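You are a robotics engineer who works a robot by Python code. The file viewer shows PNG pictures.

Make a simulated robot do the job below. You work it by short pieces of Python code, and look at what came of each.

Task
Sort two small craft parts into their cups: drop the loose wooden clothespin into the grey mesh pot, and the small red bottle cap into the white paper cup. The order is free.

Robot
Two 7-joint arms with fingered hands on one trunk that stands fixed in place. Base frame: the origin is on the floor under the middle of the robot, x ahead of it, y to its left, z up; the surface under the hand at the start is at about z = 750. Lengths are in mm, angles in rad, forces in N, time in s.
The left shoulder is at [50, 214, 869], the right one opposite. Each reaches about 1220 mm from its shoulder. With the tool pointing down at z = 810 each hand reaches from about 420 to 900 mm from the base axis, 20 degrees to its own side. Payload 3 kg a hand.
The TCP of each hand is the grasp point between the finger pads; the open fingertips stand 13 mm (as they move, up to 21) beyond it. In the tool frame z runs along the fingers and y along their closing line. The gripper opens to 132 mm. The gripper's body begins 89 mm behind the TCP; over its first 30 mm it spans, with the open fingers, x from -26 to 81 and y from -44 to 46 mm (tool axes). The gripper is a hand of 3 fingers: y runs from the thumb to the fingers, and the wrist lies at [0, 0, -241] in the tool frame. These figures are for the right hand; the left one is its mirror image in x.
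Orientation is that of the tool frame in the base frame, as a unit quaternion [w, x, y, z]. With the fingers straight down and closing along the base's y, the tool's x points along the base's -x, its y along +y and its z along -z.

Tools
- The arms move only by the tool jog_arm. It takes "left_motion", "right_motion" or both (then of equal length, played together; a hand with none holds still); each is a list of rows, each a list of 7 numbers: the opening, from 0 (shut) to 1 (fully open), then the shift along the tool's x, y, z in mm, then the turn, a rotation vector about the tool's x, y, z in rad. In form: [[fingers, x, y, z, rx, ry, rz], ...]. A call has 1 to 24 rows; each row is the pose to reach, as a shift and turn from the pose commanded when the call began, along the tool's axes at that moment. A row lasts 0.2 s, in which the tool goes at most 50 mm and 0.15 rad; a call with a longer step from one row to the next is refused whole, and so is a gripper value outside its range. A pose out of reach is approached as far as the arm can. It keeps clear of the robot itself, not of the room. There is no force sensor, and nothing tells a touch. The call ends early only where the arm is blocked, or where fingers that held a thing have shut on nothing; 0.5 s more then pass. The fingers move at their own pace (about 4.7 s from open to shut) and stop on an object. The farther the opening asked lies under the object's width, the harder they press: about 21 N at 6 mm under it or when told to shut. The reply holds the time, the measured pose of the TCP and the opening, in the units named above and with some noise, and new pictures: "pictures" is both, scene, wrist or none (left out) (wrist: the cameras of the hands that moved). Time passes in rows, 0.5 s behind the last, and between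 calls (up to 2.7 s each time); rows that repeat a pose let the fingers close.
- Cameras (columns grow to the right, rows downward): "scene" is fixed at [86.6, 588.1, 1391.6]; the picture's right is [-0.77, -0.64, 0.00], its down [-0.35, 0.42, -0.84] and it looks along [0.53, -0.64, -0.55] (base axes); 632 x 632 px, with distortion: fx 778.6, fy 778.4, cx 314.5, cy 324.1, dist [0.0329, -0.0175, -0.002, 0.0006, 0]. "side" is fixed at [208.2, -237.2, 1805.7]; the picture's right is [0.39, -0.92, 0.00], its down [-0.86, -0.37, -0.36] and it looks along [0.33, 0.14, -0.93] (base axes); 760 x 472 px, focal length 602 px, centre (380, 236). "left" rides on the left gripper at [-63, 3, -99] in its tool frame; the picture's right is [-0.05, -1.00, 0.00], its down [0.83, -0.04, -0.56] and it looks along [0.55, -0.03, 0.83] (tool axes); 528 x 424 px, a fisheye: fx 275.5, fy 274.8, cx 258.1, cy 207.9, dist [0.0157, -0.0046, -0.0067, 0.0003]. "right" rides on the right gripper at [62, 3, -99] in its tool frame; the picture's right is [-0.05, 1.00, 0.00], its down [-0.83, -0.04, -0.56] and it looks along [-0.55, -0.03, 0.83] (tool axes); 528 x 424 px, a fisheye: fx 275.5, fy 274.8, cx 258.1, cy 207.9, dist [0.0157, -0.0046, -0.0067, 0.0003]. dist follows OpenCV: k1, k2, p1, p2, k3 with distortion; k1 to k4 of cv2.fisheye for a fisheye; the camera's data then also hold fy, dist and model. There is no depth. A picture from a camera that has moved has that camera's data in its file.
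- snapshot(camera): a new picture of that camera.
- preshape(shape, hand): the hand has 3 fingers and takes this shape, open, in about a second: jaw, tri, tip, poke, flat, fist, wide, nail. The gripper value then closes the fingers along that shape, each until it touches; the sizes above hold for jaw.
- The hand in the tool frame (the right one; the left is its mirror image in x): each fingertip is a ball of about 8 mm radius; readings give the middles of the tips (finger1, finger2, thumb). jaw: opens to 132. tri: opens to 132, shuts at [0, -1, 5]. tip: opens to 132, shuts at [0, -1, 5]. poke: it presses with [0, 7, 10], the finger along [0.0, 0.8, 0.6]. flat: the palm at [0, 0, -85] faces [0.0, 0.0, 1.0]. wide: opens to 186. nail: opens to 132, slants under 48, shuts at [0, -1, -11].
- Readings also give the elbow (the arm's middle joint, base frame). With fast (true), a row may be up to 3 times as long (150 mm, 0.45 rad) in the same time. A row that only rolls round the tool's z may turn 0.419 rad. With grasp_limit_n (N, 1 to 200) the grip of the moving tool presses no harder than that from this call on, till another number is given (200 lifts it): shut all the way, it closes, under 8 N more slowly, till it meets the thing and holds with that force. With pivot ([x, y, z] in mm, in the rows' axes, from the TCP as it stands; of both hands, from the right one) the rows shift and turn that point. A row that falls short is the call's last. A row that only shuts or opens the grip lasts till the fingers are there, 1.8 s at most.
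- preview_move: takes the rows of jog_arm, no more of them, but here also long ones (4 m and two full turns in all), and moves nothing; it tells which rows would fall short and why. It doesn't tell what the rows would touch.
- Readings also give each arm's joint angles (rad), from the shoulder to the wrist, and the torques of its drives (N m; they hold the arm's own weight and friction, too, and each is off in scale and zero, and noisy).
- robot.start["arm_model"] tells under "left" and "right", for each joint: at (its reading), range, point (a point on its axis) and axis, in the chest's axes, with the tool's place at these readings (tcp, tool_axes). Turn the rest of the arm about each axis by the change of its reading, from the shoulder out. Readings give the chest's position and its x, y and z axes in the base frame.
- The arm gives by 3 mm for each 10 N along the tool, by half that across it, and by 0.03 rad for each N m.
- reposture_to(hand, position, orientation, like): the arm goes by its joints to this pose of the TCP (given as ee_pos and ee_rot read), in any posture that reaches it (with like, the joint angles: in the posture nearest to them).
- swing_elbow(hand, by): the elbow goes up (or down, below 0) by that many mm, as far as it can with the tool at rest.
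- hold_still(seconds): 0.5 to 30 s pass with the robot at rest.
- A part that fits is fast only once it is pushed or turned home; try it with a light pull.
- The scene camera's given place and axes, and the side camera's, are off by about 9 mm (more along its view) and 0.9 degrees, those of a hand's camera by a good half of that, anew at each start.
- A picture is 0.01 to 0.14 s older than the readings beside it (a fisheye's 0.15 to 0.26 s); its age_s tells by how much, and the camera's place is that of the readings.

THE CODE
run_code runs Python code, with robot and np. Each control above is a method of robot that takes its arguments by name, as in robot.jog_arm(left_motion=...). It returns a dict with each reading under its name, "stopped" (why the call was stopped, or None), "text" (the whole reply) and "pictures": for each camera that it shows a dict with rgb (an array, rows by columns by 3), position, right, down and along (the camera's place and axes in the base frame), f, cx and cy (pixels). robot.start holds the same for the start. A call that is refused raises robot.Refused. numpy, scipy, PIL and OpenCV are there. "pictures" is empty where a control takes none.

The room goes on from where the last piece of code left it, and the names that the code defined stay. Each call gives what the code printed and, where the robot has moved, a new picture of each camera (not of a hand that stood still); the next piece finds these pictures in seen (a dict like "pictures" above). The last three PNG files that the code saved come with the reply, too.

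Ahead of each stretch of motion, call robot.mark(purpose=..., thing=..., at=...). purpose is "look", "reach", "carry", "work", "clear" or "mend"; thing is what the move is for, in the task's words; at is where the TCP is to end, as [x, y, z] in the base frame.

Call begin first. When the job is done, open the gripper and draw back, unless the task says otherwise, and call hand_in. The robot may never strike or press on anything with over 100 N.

Request:
begin()

```text
The code runs in /workdir/runs/start0.
time: 0.0
left_ee_pos: [648.8, 217.9, 1053.7]
left_ee_rot: [0.001, 0.0, 1.0, 0.0]
left_gripper_width: 131.7
left_shape: jaw
left_fingertips: [[-12.3, 74.0, 5.7], [12.3, 73.3, 4.3], [0.3, -75.1, 4.1]]
left_joint angles: [0.017, 0.185, -0.009, 0.257, 0.014, 0.522, 1.562]
left_joint torques: [0.27, -16.72, 0.77, -4.52, -0.06, -0.04, -0.05]
left_elbow: [405.9, 215.4, 1401.0]
right_ee_pos: [619.5, -298.3, 1051.4]
right_ee_rot: [0.0, 0.0, 1.0, -0.001]
right_gripper_width: 132.0
right_shape: jaw
right_fingertips: [[11.3, 73.3, 5.5], [-11.7, 73.9, 5.2], [-0.4, -75.0, 4.8]]
right_joint angles: [0.524, 0.147, -0.26, 0.267, 0.468, 0.525, -1.85]
right_joint torques: [-0.98, -16.65, 6.7, -2.53, -0.15, -0.09, 0.12]
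right_elbow: [386.0, -229.1, 1395.1]
chest position: [-0.9, -0.7, 953.3]
chest axes: [[1.0, 0.0, 0.0], [0.0, 1.0, 0.0], [0.0, 0.0, 1.0]]
at 0 s; pictures: scene, right, left, side
```

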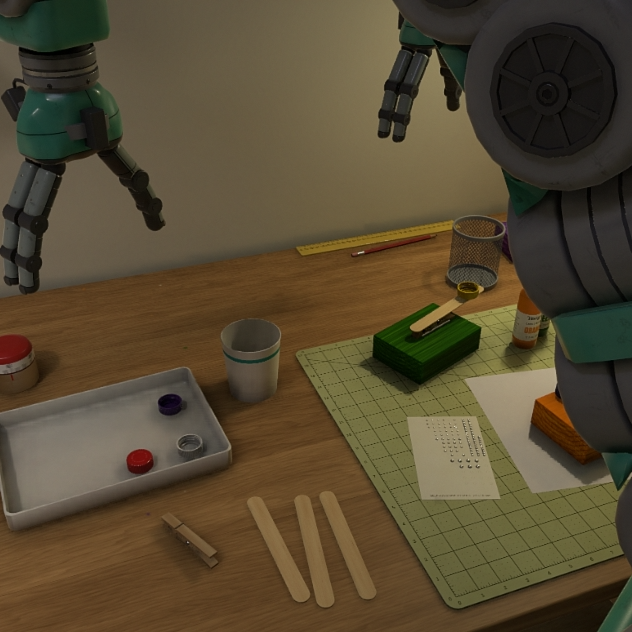

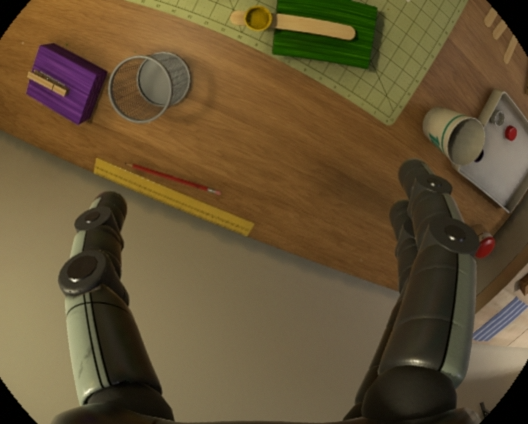

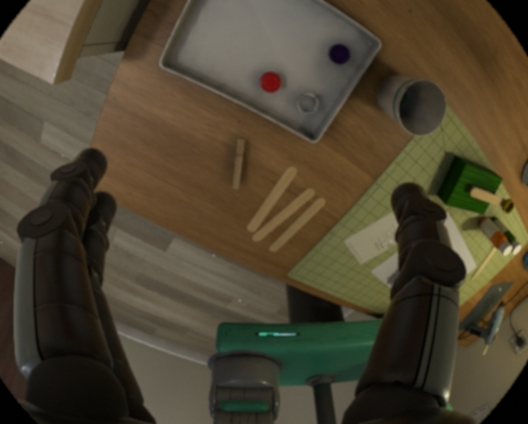

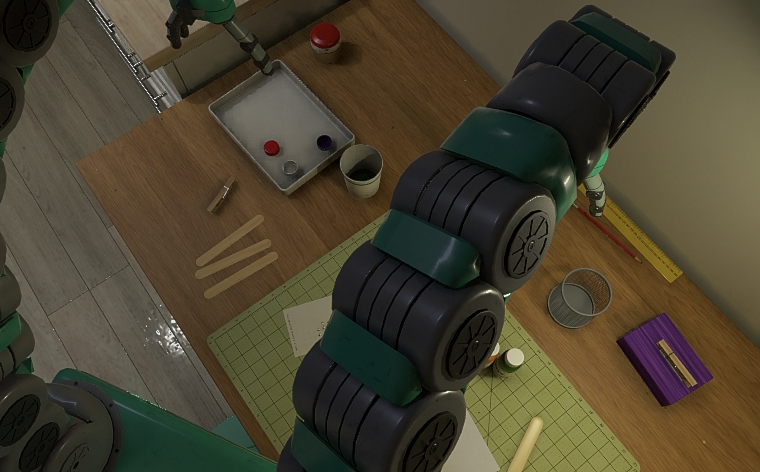

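```python
import numpy as np, cv2
from PIL import Image
S=robot.start
print(S.keys())
for k,v in S['pictures'].items():
    print(k,{a:(b if a!='rgb' else b.shape) for a,b in v.items()})
print(S['arm_model'])
def crop(p,box,s,name):
    im=Image.fromarray(p['rgb']).crop(box)
    im=im.resize((im.width*s,im.height*s),Image.BICUBIC); im.save(name)
P=S['pictures']
crop(P['scene'],(100,300,330,600),4,'a.png')
crop(P['side'],(180,100,400,240),5,'b.png')
crop(P['left'],(200,30,460,210),4,'c.png')
```

```text
dict_keys(['stopped', 'text', 'time', 'left_ee_pos', 'left_ee_rot', 'left_gripper_width', 'left_shape', 'left_fingertips', 'left_joint angles', 'left_joint torques', 'left_elbow', 'right_ee_pos', 'right_ee_rot', 'right_gripper_width', 'right_shape', 'right_fingertips', 'right_joint angles', 'right_joint torques', 'right_elbow', 'chest position', 'chest axes', 'pictures', 'arm_model'])
scene {'position': array([  86.6,  588.1, 1391.6]), 'right': array([-0.77  , -0.6381,  0.    ]), 'down': array([-0.3507,  0.4232, -0.8354]), 'along': array([ 0.533 , -0.6432, -0.5497]), 'f': 778.6, 'cx': 314.5, 'cy': 324.1, 'fy': 778.4, 'dist': array([ 0.0329, -0.0175, -0.002 ,  0.0006,  0.    ]), 'model': 'radial', 'age_s': 0.054, 'rgb': (632, 632, 3)}
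right {'position': array([ 556.8, -295.3, 1152.4]), 'right': array([0.0526, 0.9986, 0.0017]), 'down': array([ 0.8302, -0.0447,  0.5557]), 'along': array([ 0.5549, -0.0279, -0.8314]), 'f': 275.5, 'cx': 258.1, 'cy': 207.9, 'fy': 274.8, 'dist': array([ 0.0157, -0.0046, -0.0067,  0.0003]), 'model': 'fisheye', 'age_s': 0.169, 'rgb': (424, 528, 3)}
left {'position': array([ 711.7,  219.1, 1152.2]), 'right': array([ 0.0526, -0.9986, -0.0015]), 'down': array([-0.83  , -0.0446,  0.556 ]), 'along': array([-0.5552, -0.028 , -0.8312]), 'f': 275.5, 'cx': 258.1, 'cy': 207.9, 'fy': 274.8, 'dist': array([ 0.0157, -0.0046, -0.0067,  0.0003]), 'model': 'fisheye', 'age_s': 0.228, 'rgb': (424, 528, 3)}
side {'position': array([ 208.2, -237.2, 1805.7]), 'right': array([ 0.3921, -0.9199,  0.    ]), 'down': array([-0.8585, -0.3659, -0.3593]), 'along': array([ 0.3305,  0.1409, -0.9332]), 'f': 602.2, 'cx': 380.0, 'cy': 236.0, 'age_s': 0.081, 'rgb': (472, 760, 3)}
{'left': {'at': [0.01745, 0.18431, -0.0082, 0.25621, 0.01396, 0.52133, 1.56259], 'range': [[-2.46091, 2.46091], [-0.41888, 0.64577], [-0.62832, 0.62832], [-0.29671, 0.64577], [-2.86234, 2.86234], [-0.68068, 0.68068], [-3.00197, 3.00197]], 'point': [[50.0, 213.7, -85.0], [91.2, 214.5, 145.2], [170.7, 215.2, 274.1], [405.0, 214.9, 446.2], [480.8, 215.6, 445.7], [649.4, 217.1, 341.3], [649.4, 217.1, 281.3]], 'axis': [[0.0, 0.0, 1.0], [-0.0526, 2.9995, 0.0], [-1.7019, -0.0299, 1.05], [-0.0355, 3.9994, 0.0562], [-0.9999, -0.009, 0.0072], [-0.0269, 2.9999, 0.0005], [0.0002, -0.0002, 1.0]], 'slides': [False, False, False, False, False, False, False], 'tcp': [649.3, 217.1, 99.9], 'tool_axes': [[-1.0, -0.0007, 0.0002], [-0.0007, 1.0, 0.0002], [-0.0002, 0.0002, -1.0]]}, 'right': {'at': [0.5229, 0.14748, -0.26093, 0.26669, 0.46722, 0.52465, -1.85057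], 'range': [[-2.46091, 2.46091], [-0.41888, 0.64577], [-0.62832, 0.62832], [-0.29671, 0.64577], [-2.86234, 2.86234], [-0.68068, 0.68068], [-3.00197, 3.00197]], 'point': [[50.0, -213.8, -85.0], [78.7, -230.3, 147.4], [143.7, -245.2, 282.0], [384.3, -230.4, 442.8], [457.1, -251.3, 443.1], [619.6, -298.0, 340.0], [619.6, -298.0, 280.0]], 'axis': [[0.0, 0.0, -1.0], [1.4981, 2.5992, 0.0], [1.566, -0.9026, -0.8561], [0.9924, 3.4307, -1.8015], [0.9611, -0.2762, 0.0034], [0.8287, 2.8833, 0.0], [0.0, 0.0, -1.0]], 'slides': [False, False, False, False, False, False, False], 'tcp': [619.6, -298.0, 98.7], 'tool_axes': [[-1.0, 0.0001, 0.0], [0.0001, 1.0, 0.0], [0.0, 0.0, -1.0]]}}
at 0 s; pictures: a.png, b.png, c.png
```

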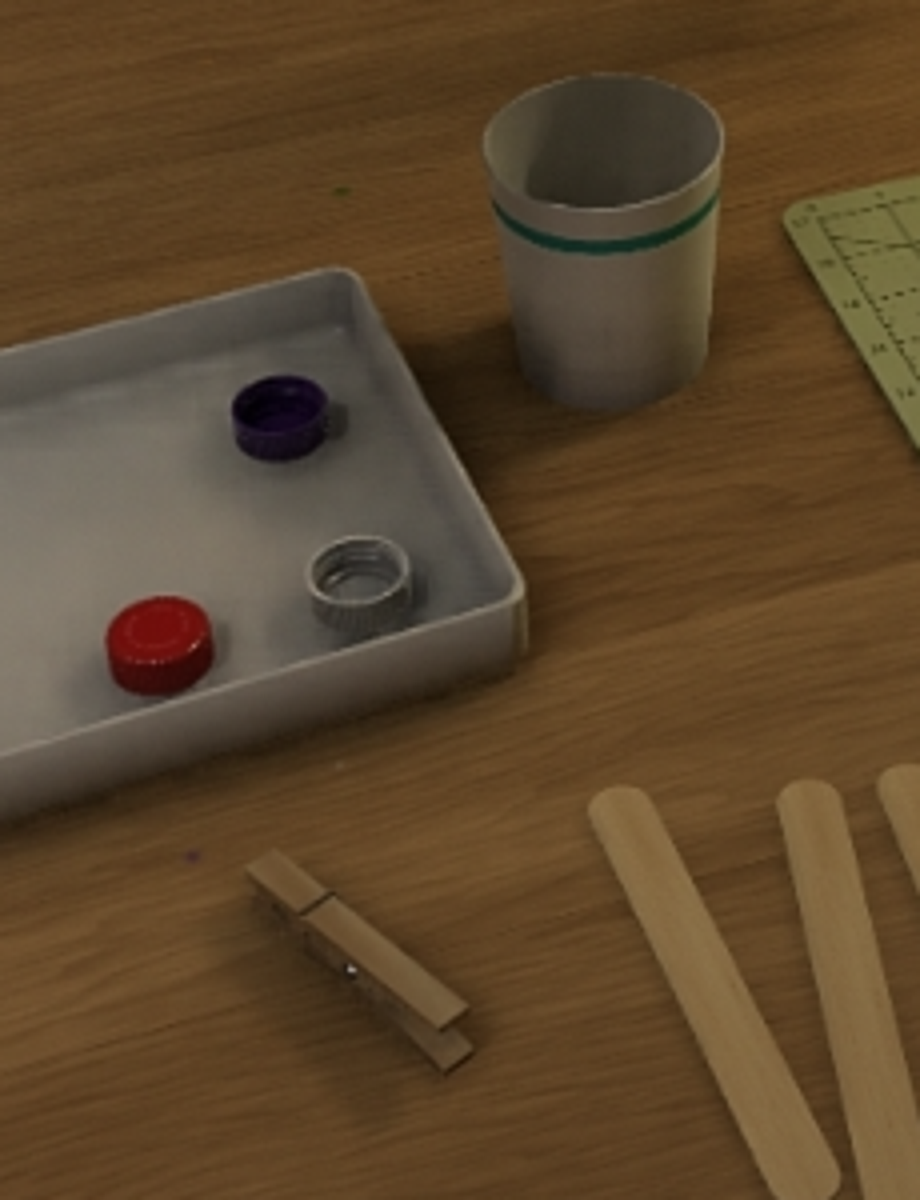

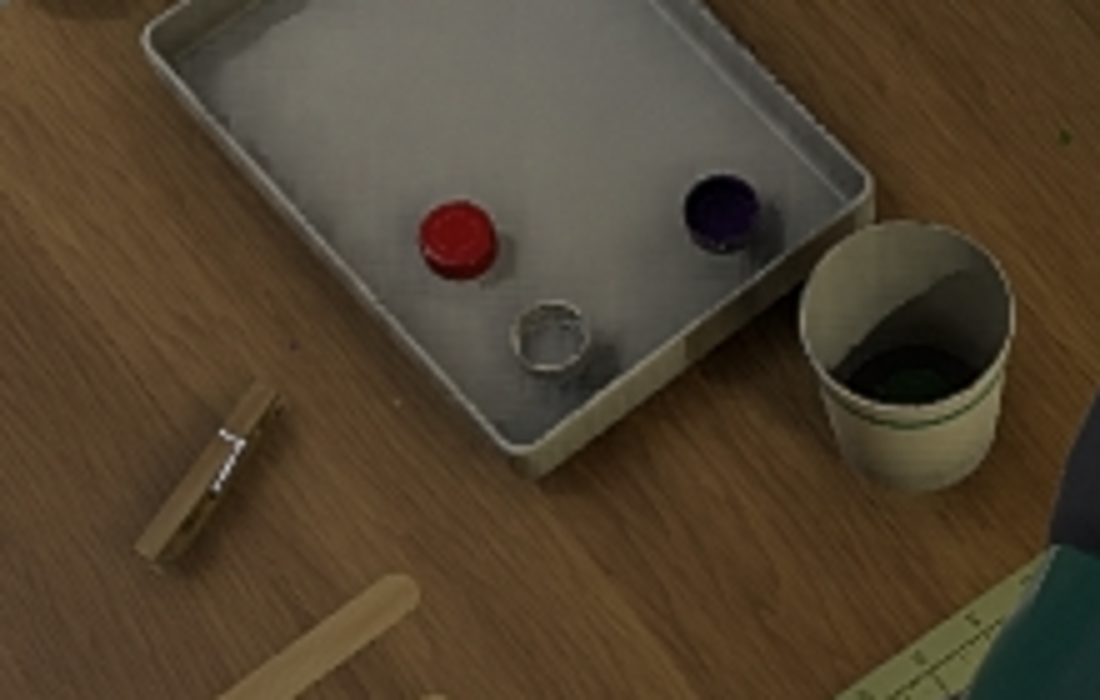

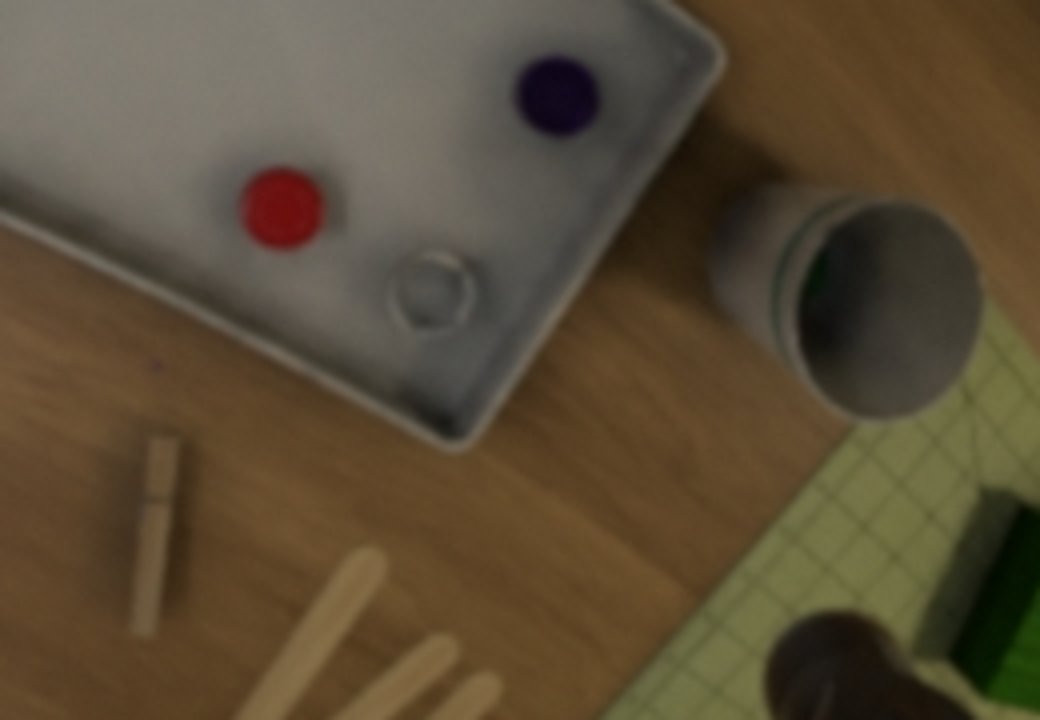

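```python
def ray(p,u,v):
    K=np.array([[p['f'],0,p['cx']],[0,p.get('fy',p['f']),p['cy']],[0,0,1.]])
    pt=np.array([[[u,v]]],float)
    m=p.get('model')
    if m=='fisheye': x,y=cv2.fisheye.undistortPoints(pt,K,np.array(p['dist'],float))[0,0]
    elif m=='radial': x,y=cv2.undistortPoints(pt,K,np.array(p['dist'],float))[0,0]
    else: x,y=(u-p['cx'])/p['f'],(v-p['cy'])/p['f']
    d=x*p['right']+y*p['down']+p['along']
    return np.array(p['position'],float),d/np.linalg.norm(d)
def proj(p,X):
    X=np.atleast_2d(np.array(X,float))-p['position']
    c=np.stack([X@p['right'],X@p['down'],X@p['along']],1)
    K=np.array([[p['f'],0,p['cx']],[0,p.get('fy',p['f']),p['cy']],[0,0,1.]])
    m=p.get('model')
    if m=='fisheye': return cv2.fisheye.projectPoints(c[None],np.zeros(3),np.zeros(3),K,np.array(p['dist'],float))[0][0]
    return cv2.projectPoints(c,np.zeros(3),np.zeros(3),K,np.array(p.get('dist',np.zeros(5)),float))[0][:,0]
def onz(p,u,v,z):
    o,d=ray(p,u,v); return o+d*(z-o[2])/d[2]
def tri(obs):
    A=np.zeros((3,3));b=np.zeros(3);rs=[]
    for p,u,v in obs:
        o,d=ray(p,u,v);M=np.eye(3)-np.outer(d,d);A+=M;b+=M@o;rs.append((o,M))
    X=np.linalg.solve(A,b)
    return X,[round(float(np.linalg.norm(M@(X-o))),1) for o,M in rs]
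np.set_printoptions(precision=1,suppress=True)
sc=lambda x,y:(P['scene'],100+x/4-.5,300+y/4-.5)
sd=lambda x,y:(P['side'],180+x/5-.5,100+y/5-.5)
lf=lambda x,y:(P['left'],200+x/4-.5,30+y/4-.5)
F={'red':[sc(159,629),sd(458,234),lf(283,208)],
'purple':[sc(280,404),sd(722,208),lf(559,97)],
'grey':[sc(359,570),sd(551,336),lf(433,292)],
'cup':[sc(604,141),sd(908,313),lf(890,310)],
'pinhead':[sc(262,858),sd(266,389),lf(165,437)],
'pintail':[sc(455,1019),sd(146,553),lf(143,636)],
'traycorner':[sc(517,592),sd(520,452),lf(458,445)],
'traycorner2':[sc(346,271),sd(870,183),lf(722,58)],
'stick':[sc(612,788),sd(413,580),lf(378,550)],
}
for k,o in F.items():
    print(k,*tri(o),'| pairs',tri(o[:2])[0],tri([o[0],o[2]])[0],tri(o[1:])[0])
crop(P['scene'],(350,190,570,390),4,'a.png')
crop(P['side'],(520,180,740,420),4,'b.png')
crop(P['right'],(0,0,280,250),4,'c.png')
```

```text
red [666.8 197.9 764.6] [5.6, 6.5, 5.6] | pairs [673.8 196.1 757.7] [663.9 203.1 772.5] [664.7 196.2 762. ]
purple [717.2 106.7 764.6] [6.1, 6.1, 6.4] | pairs [724.8 104.3 758.7] [712.3 114.5 775.4] [715.4 104.6 760.9]
grey [640.8 143.7 764.9] [5.7, 6.0, 5.3] | pairs [647.2 141.7 758.4] [638.5 149.4 772.8] [638.4 141.6 762.5]
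cup [671.1   3.1 832. ] [5.2, 5.3, 5.8] | pairs [677.3   0.4 827.5] [667.4  12.7 841. ] [668.9   0.7 829.6]
pinhead [578.5 236.1 762.9] [5.7, 6.5, 4.9] | pairs [584.5 234.8 755.2] [577.4 240.3 769.1] [576.1 234.  761.9]
pintail [497.2 242.9 768.7] [5.8, 6.8, 5.5] | pairs [503.4 241.7 758.8] [496.  247.3 774.2] [495.1 239.9 770.6]
traycorner [587.6 129.3 776.8] [6.1, 6.8, 5.6] | pairs [593.9 126.8 769.7] [586.4 135.7 784.9] [584.8 127.2 774. ]
traycorner2 [742.9  53.7 775.6] [5.9, 6.1, 7.2] | pairs [751.5  51.3 769.5] [736.1  63.6 787.3] [740.9  51.3 773.8]
stick [532.  150.6 752.4] [5.5, 6.0, 5.1] | pairs [537.7 148.6 744.6] [531.2 155.7 758.8] [529.5 148.4 751.9]
at 0 s; pictures: a.png, b.png, c.png
```

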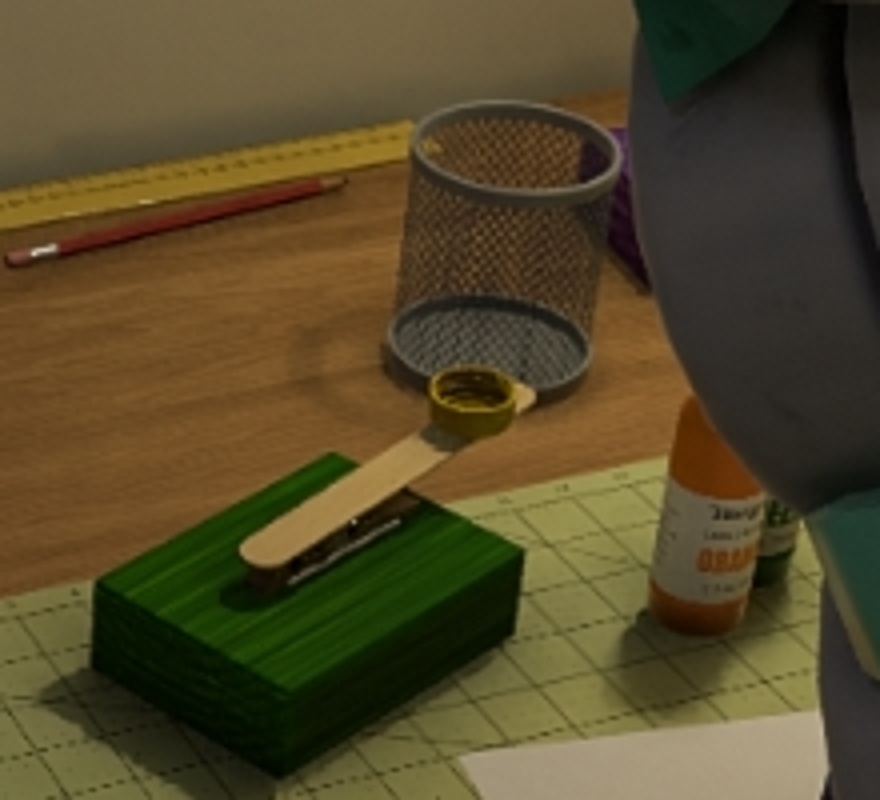

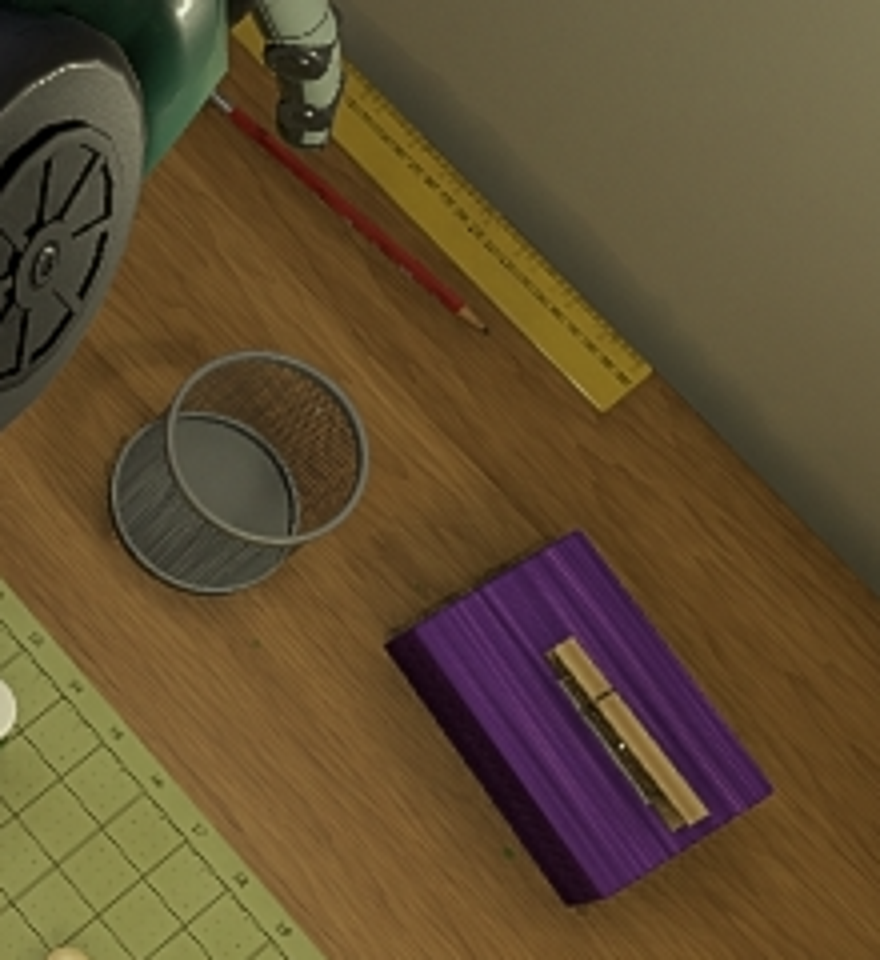

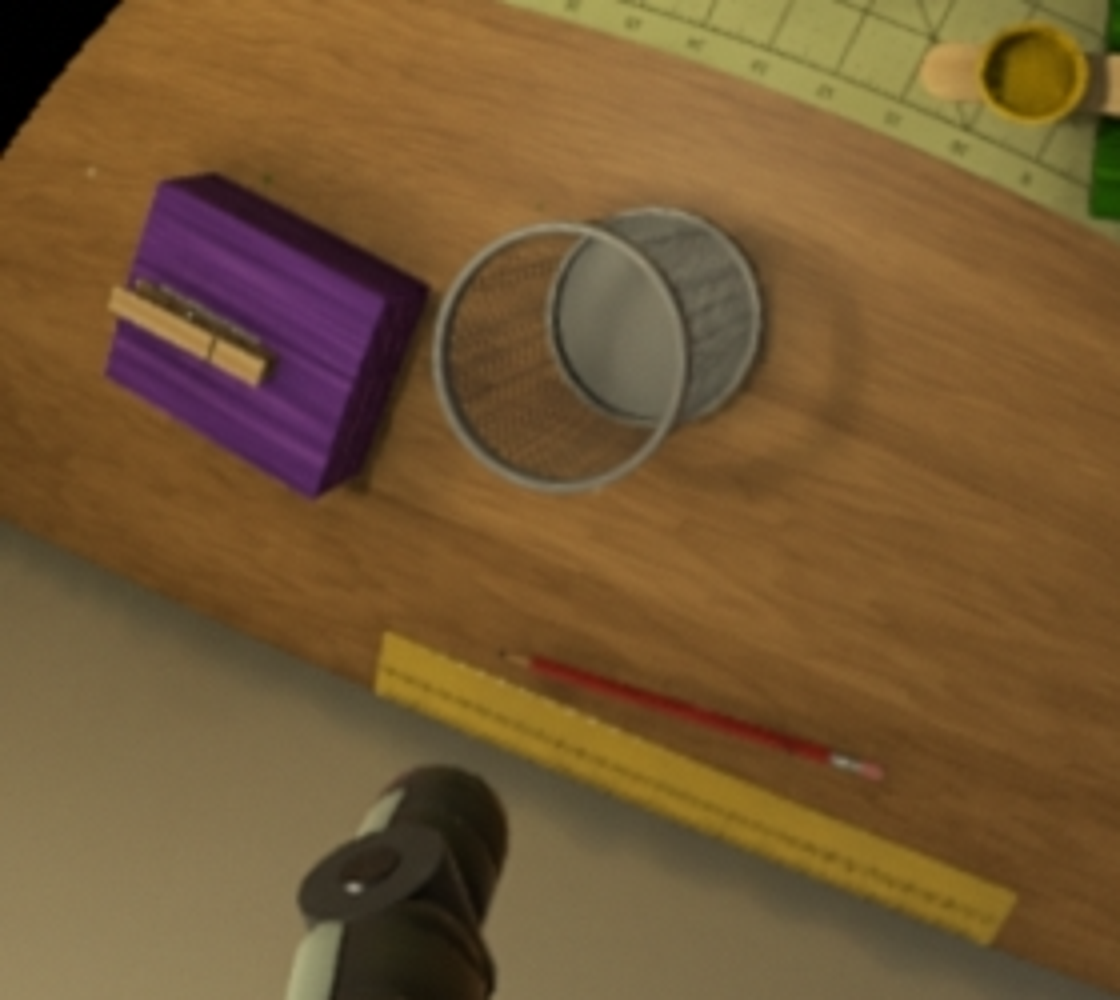

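```python
sc2=lambda x,y:(P['scene'],350+x/4-.5,190+y/4-.5)
sd2=lambda x,y:(P['side'],520+x/4-.5,180+y/4-.5)
rt=lambda x,y:(P['right'],x/4-.5,y/4-.5)
G={'pot':[sc2(517,151),sd2(267,447),rt(561,357)],
'potbot':[sc2(490,345),sd2(205,502),rt(657,317)],
'penciltip':[sc2(349,181),sd2(489,331),rt(501,654)],
'ruler1':[sc2(413,122),sd2(653,371),rt(375,693)],
}
for k,o in G.items():
    print(k,*tri(o),'| pairs',tri(o[:2])[0],tri([o[0],o[2]])[0],tri(o[1:])[0])
crop(P['scene'],(0,130,250,420),4,'a.png')
crop(P['side'],(130,0,380,130),5,'b.png')
crop(P['right'],(260,0,528,290),4,'c.png')
```

```text
pot [ 594.7 -439.8  838.8] [4.9, 5.2, 5.6] | pairs [ 599.1 -445.   835.8] [ 592.4 -431.   844.9] [ 594.3 -443.   831. ]
potbot [ 594.8 -439.1  750.7] [5.1, 6.4, 6.1] | pairs [ 599.5 -445.5  746.4] [ 592.9 -430.2  757.4] [ 594.5 -442.5  741.1]
penciltip [ 728.  -541.3  742.2] [4.4, 3.9, 5.2] | pairs [ 731.2 -545.   741.3] [ 722.9 -530.7  750.4] [ 735.1 -550.4  721.1]
ruler1 [ 740.6 -617.7  739.2] [4.3, 3.3, 4.6] | pairs [ 742.9 -620.4  739.3] [ 734.7 -604.5  748.9] [ 745.7 -626.2  723.2]
at 0 s; pictures: a.png, b.png, c.png
```

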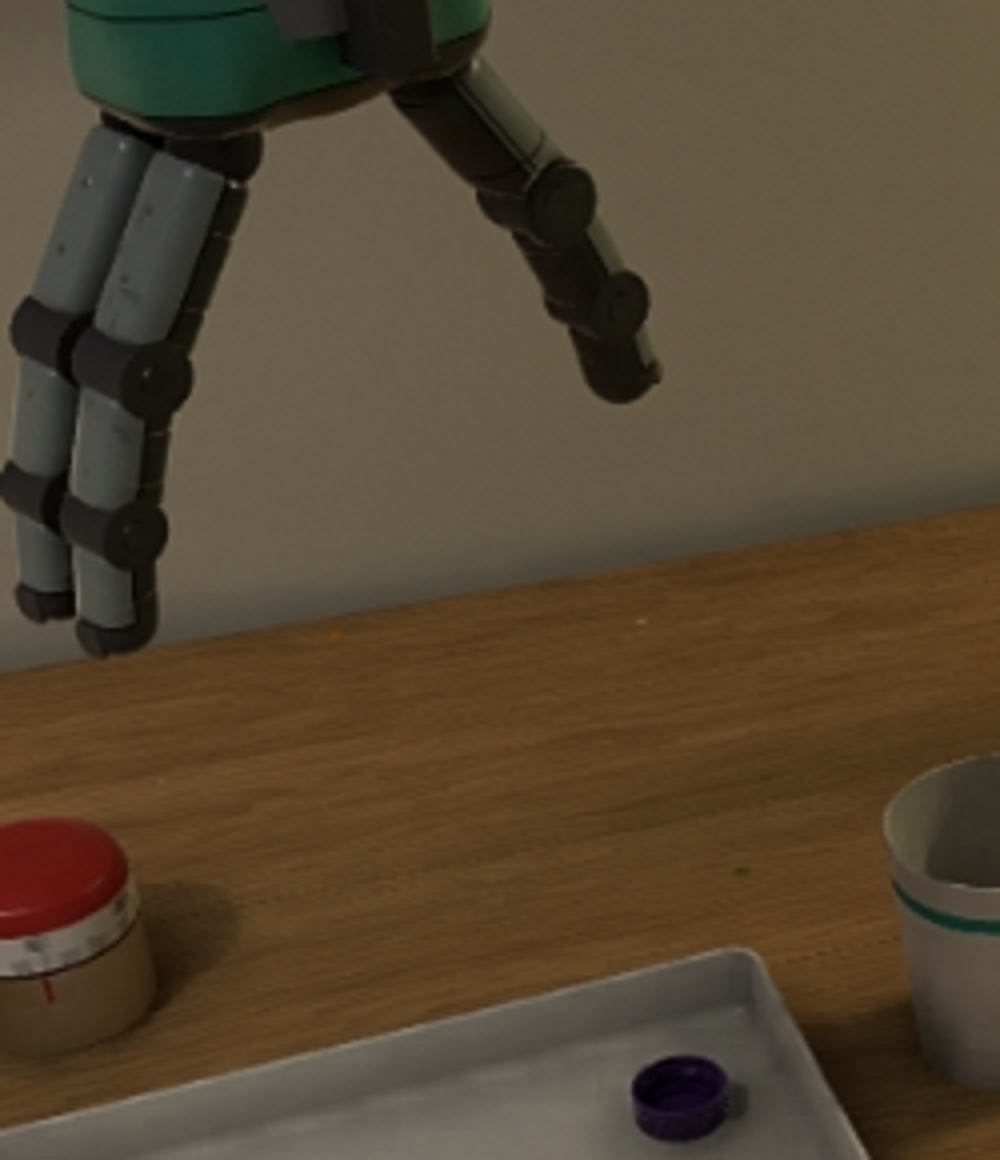

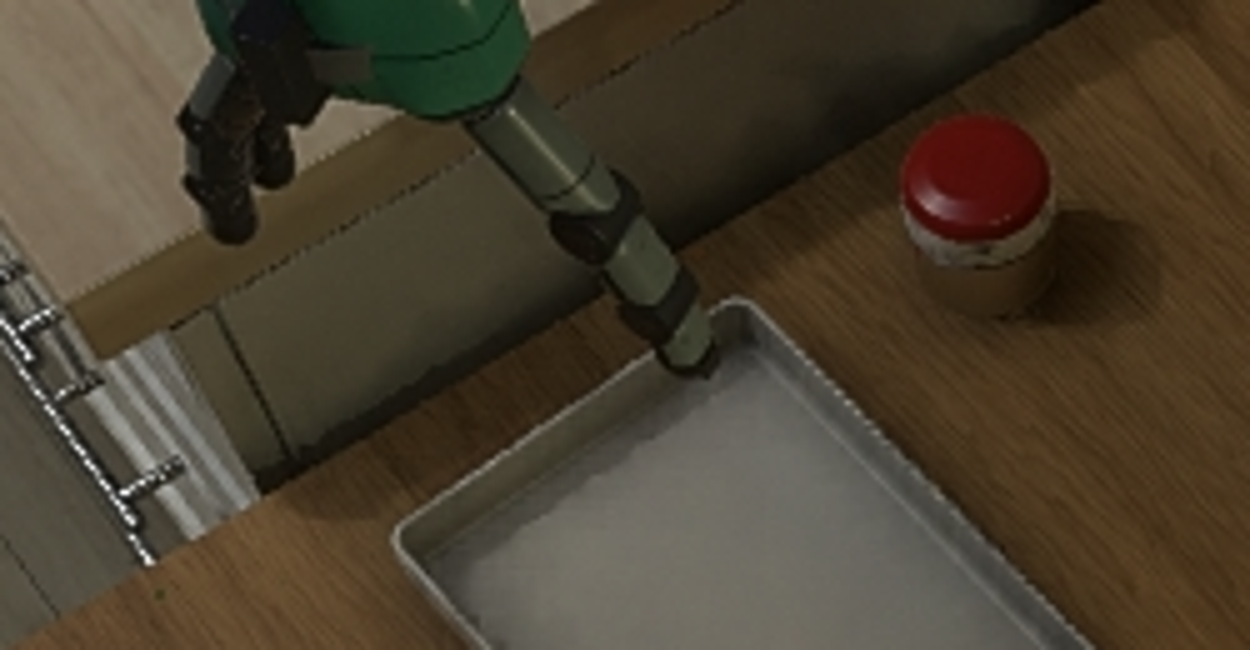

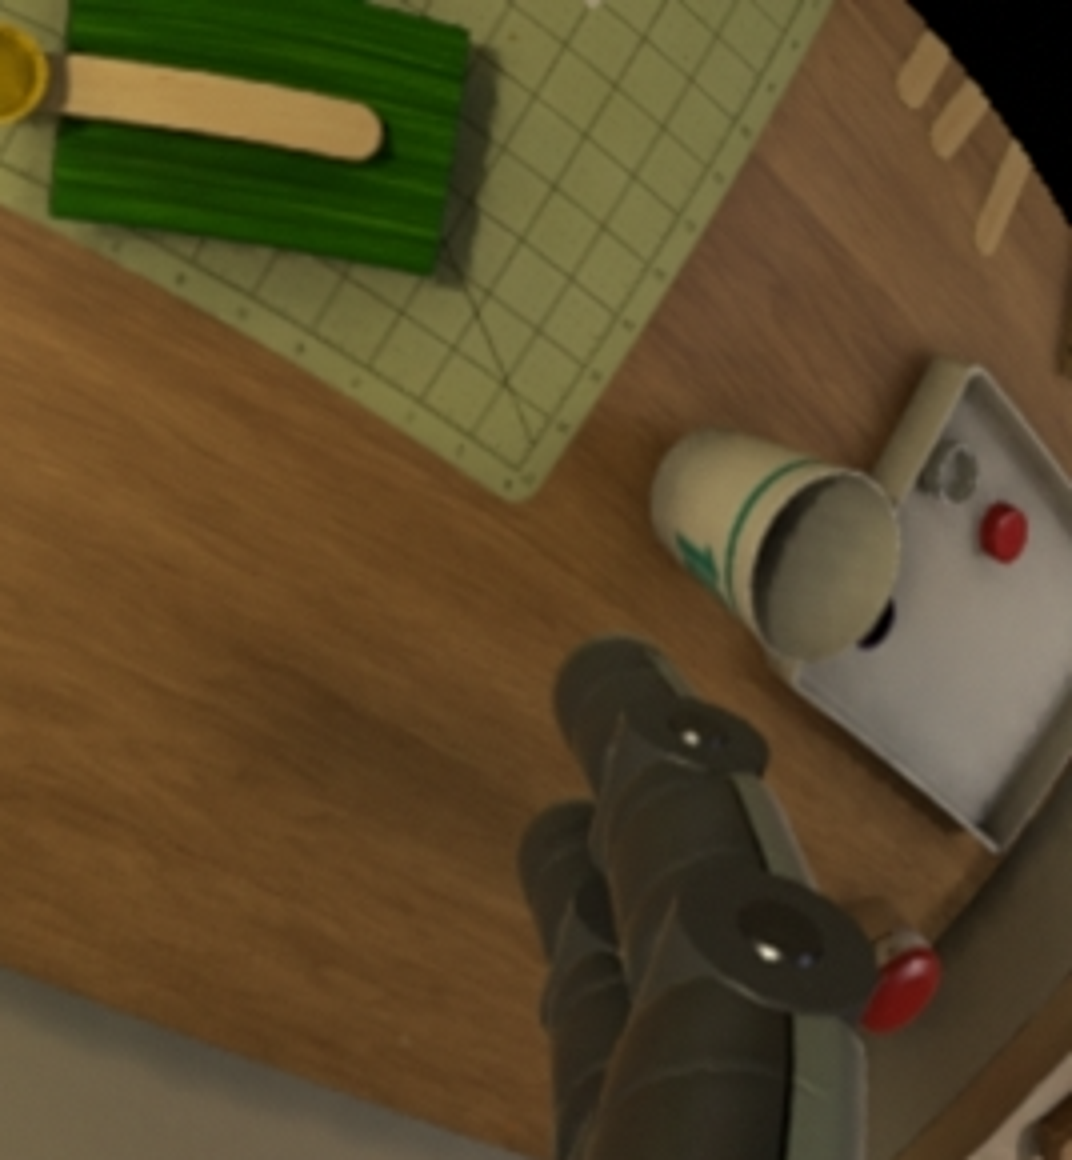

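```python
crop(P['scene'],(230,400,530,632),4,'d.png')
crop(P['side'],(170,190,390,380),5,'e.png')
crop(P['left'],(220,130,528,330),4,'f.png')
```

```text
at 0 s; pictures: d.png, e.png, f.png
```

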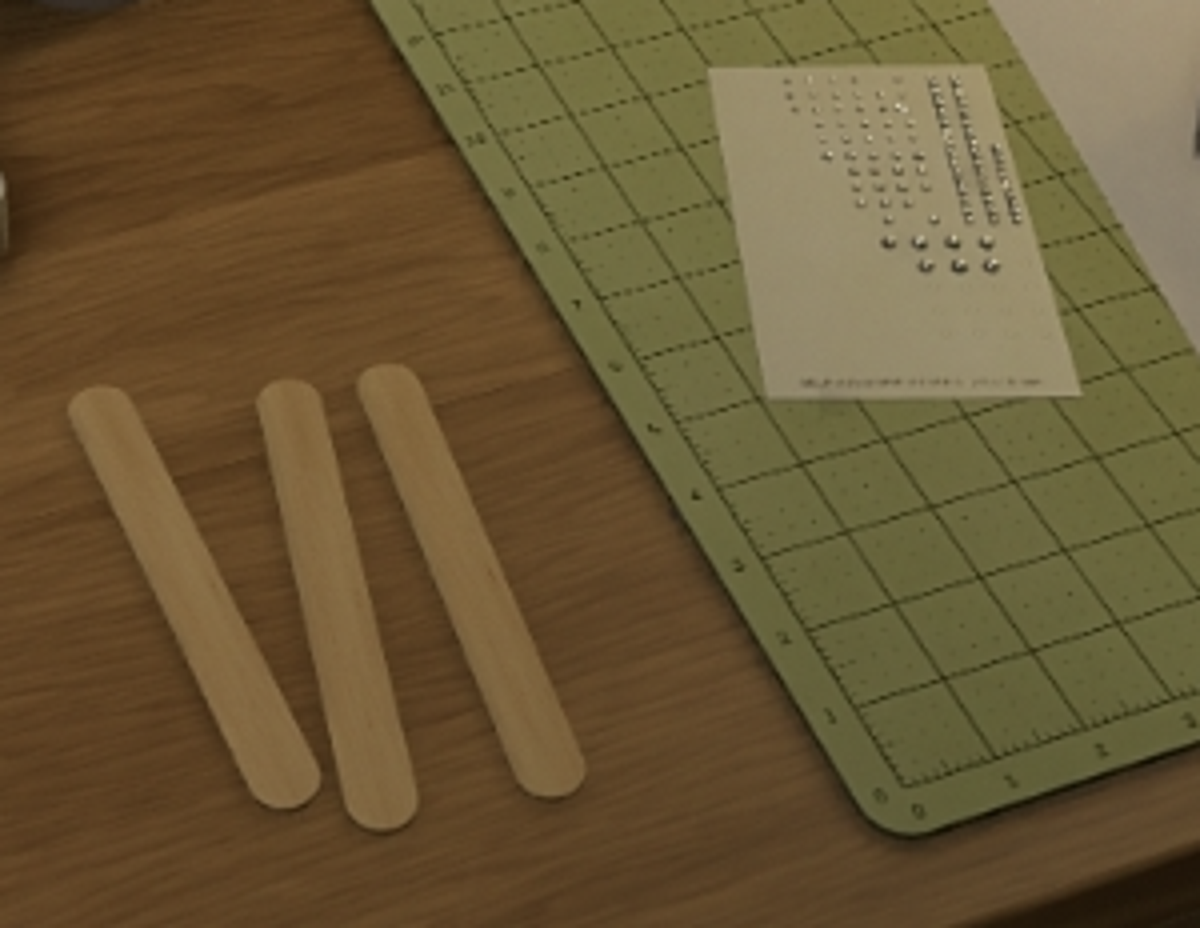

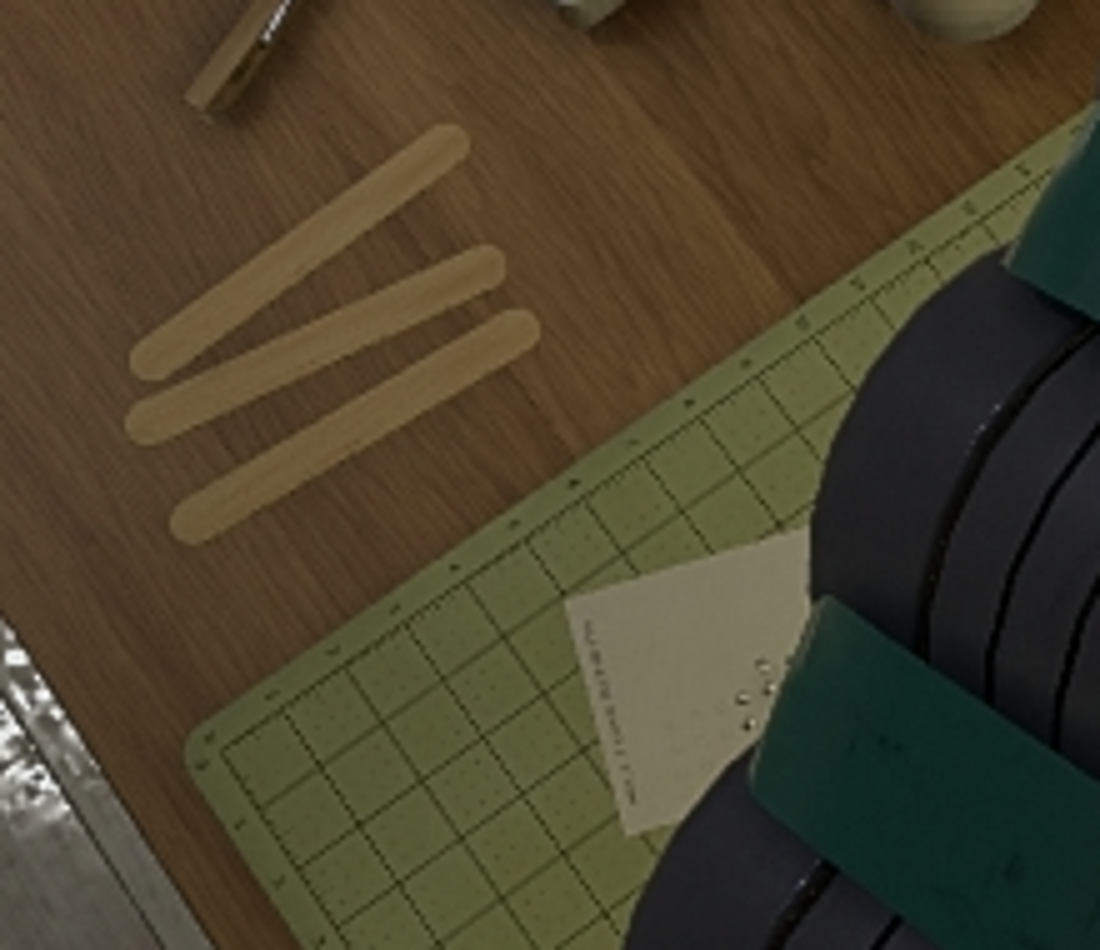

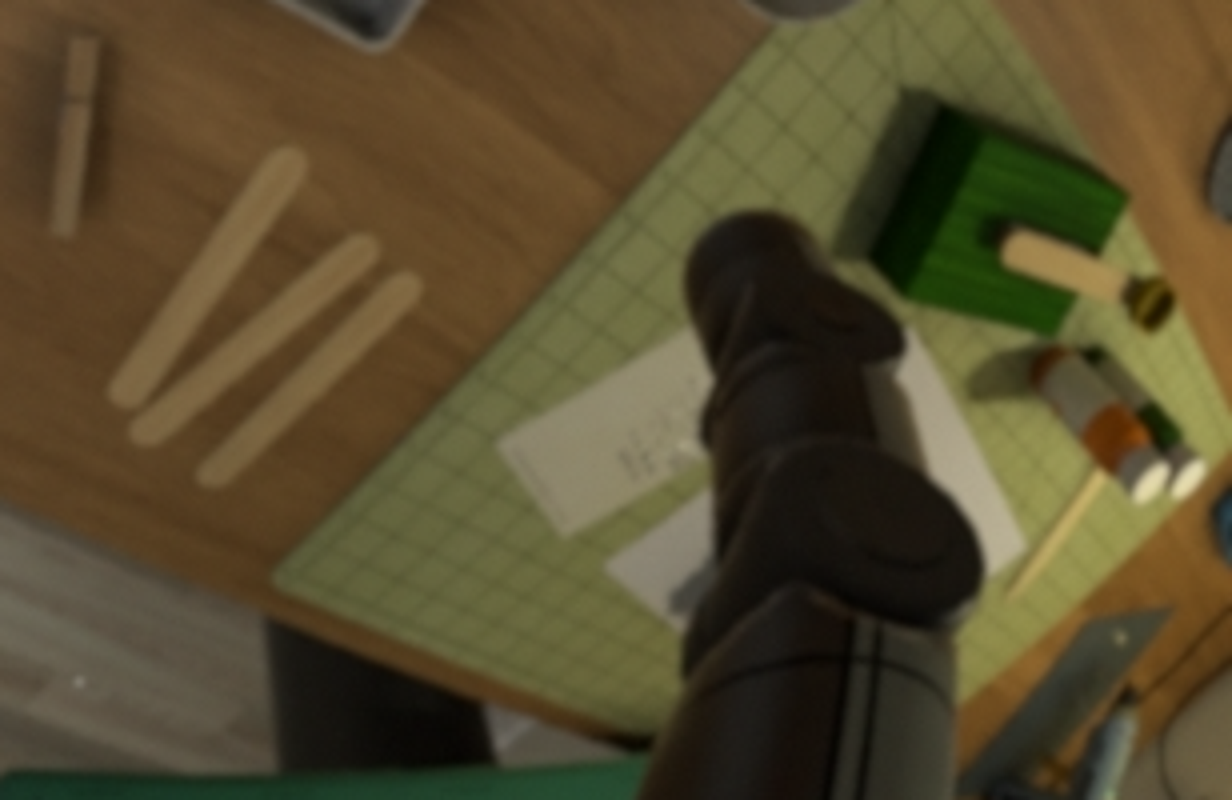

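```python
from scipy.spatial.transform import Rotation as Rot
def RQ(q): return Rot.from_quat([q[1],q[2],q[3],q[0]]).as_matrix()
def tips(r,h): return np.array(r[h+'_ee_pos'])+np.array(r[h+'_fingertips'])@RQ(r[h+'_ee_rot']).T
for h in ('left','right'):
    T=tips(S,h);print(h,T)
    for c in P: print(c,proj(P[c],T).tolist())
def cropg(p,box,s,name,g=0.6,pts=None):
    a=(255*(p['rgb']/255.)**g).astype(np.uint8)
    im=Image.fromarray(a).crop(box); im=np.array(im.resize((im.width*s,im.height*s),Image.BICUBIC))
    if pts is not None:
        for u,v in pts:
            cv2.circle(im,(int(round((u+.5-box[0])*s)),int(round((v+.5-box[1])*s))),2,(0,255,255),-1)
    Image.fromarray(im).save(name)
cropg(P['scene'],(360,40,480,160),8,'a.png',pts=proj(P['scene'],tips(S,'right')))
cropg(P['left'],(40,120,470,270),3,'b.png',pts=proj(P['left'],tips(S,'left')))
cropg(P['right'],(40,120,470,270),3,'c.png',pts=proj(P['right'],tips(S,'right')))
```

```text
left [[ 661.1  291.9 1048. ]
 [ 636.5  291.2 1049.4]
 [ 648.5  142.8 1049.6]]
scene [[25.65996293576046, 278.5000204109966], [42.57140379042045, 286.01405145394506], [164.8038456627969, 223.43288161894196]]
right [[622.6388025669509, 209.34419451695877], [627.1999421776054, 197.103416431459], [609.6893137570371, 207.44533714803487]]
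left [[96.27095482642841, 166.73172816918486], [107.51054832725859, 211.90824690054194], [406.78148994819765, 205.4755869535973]]
side [[180.10780524521027, 35.424454804752884], [172.16847775946178, 47.00794171169906], [262.2321405674042, 72.65893837703388]]
right [[ 608.2 -225.  1045.8]
 [ 631.2 -224.4 1046.1]
 [ 619.9 -373.3 1046.8]]
scene [[406.92487610100665, 136.34915235431333], [391.7462141402763, 132.2741977063849], [459.8479795260896, 104.92194964297605]]
right [[412.76225714821294, 166.03367077479294], [404.1756539526598, 206.92369777522592], [109.05336856545307, 202.25827947195845]]
left [[591.2281735328276, 243.18125989776107], [598.5605166917574, 229.24195332118168], [612.2158896289293, 234.37137968265108]]
side [[484.0172100782159, 182.56474577438604], [489.10549969996225, 168.81774275293947], [589.1901319429137, 213.41131324850815]]
at 0 s; pictures: a.png, b.png, c.png
```

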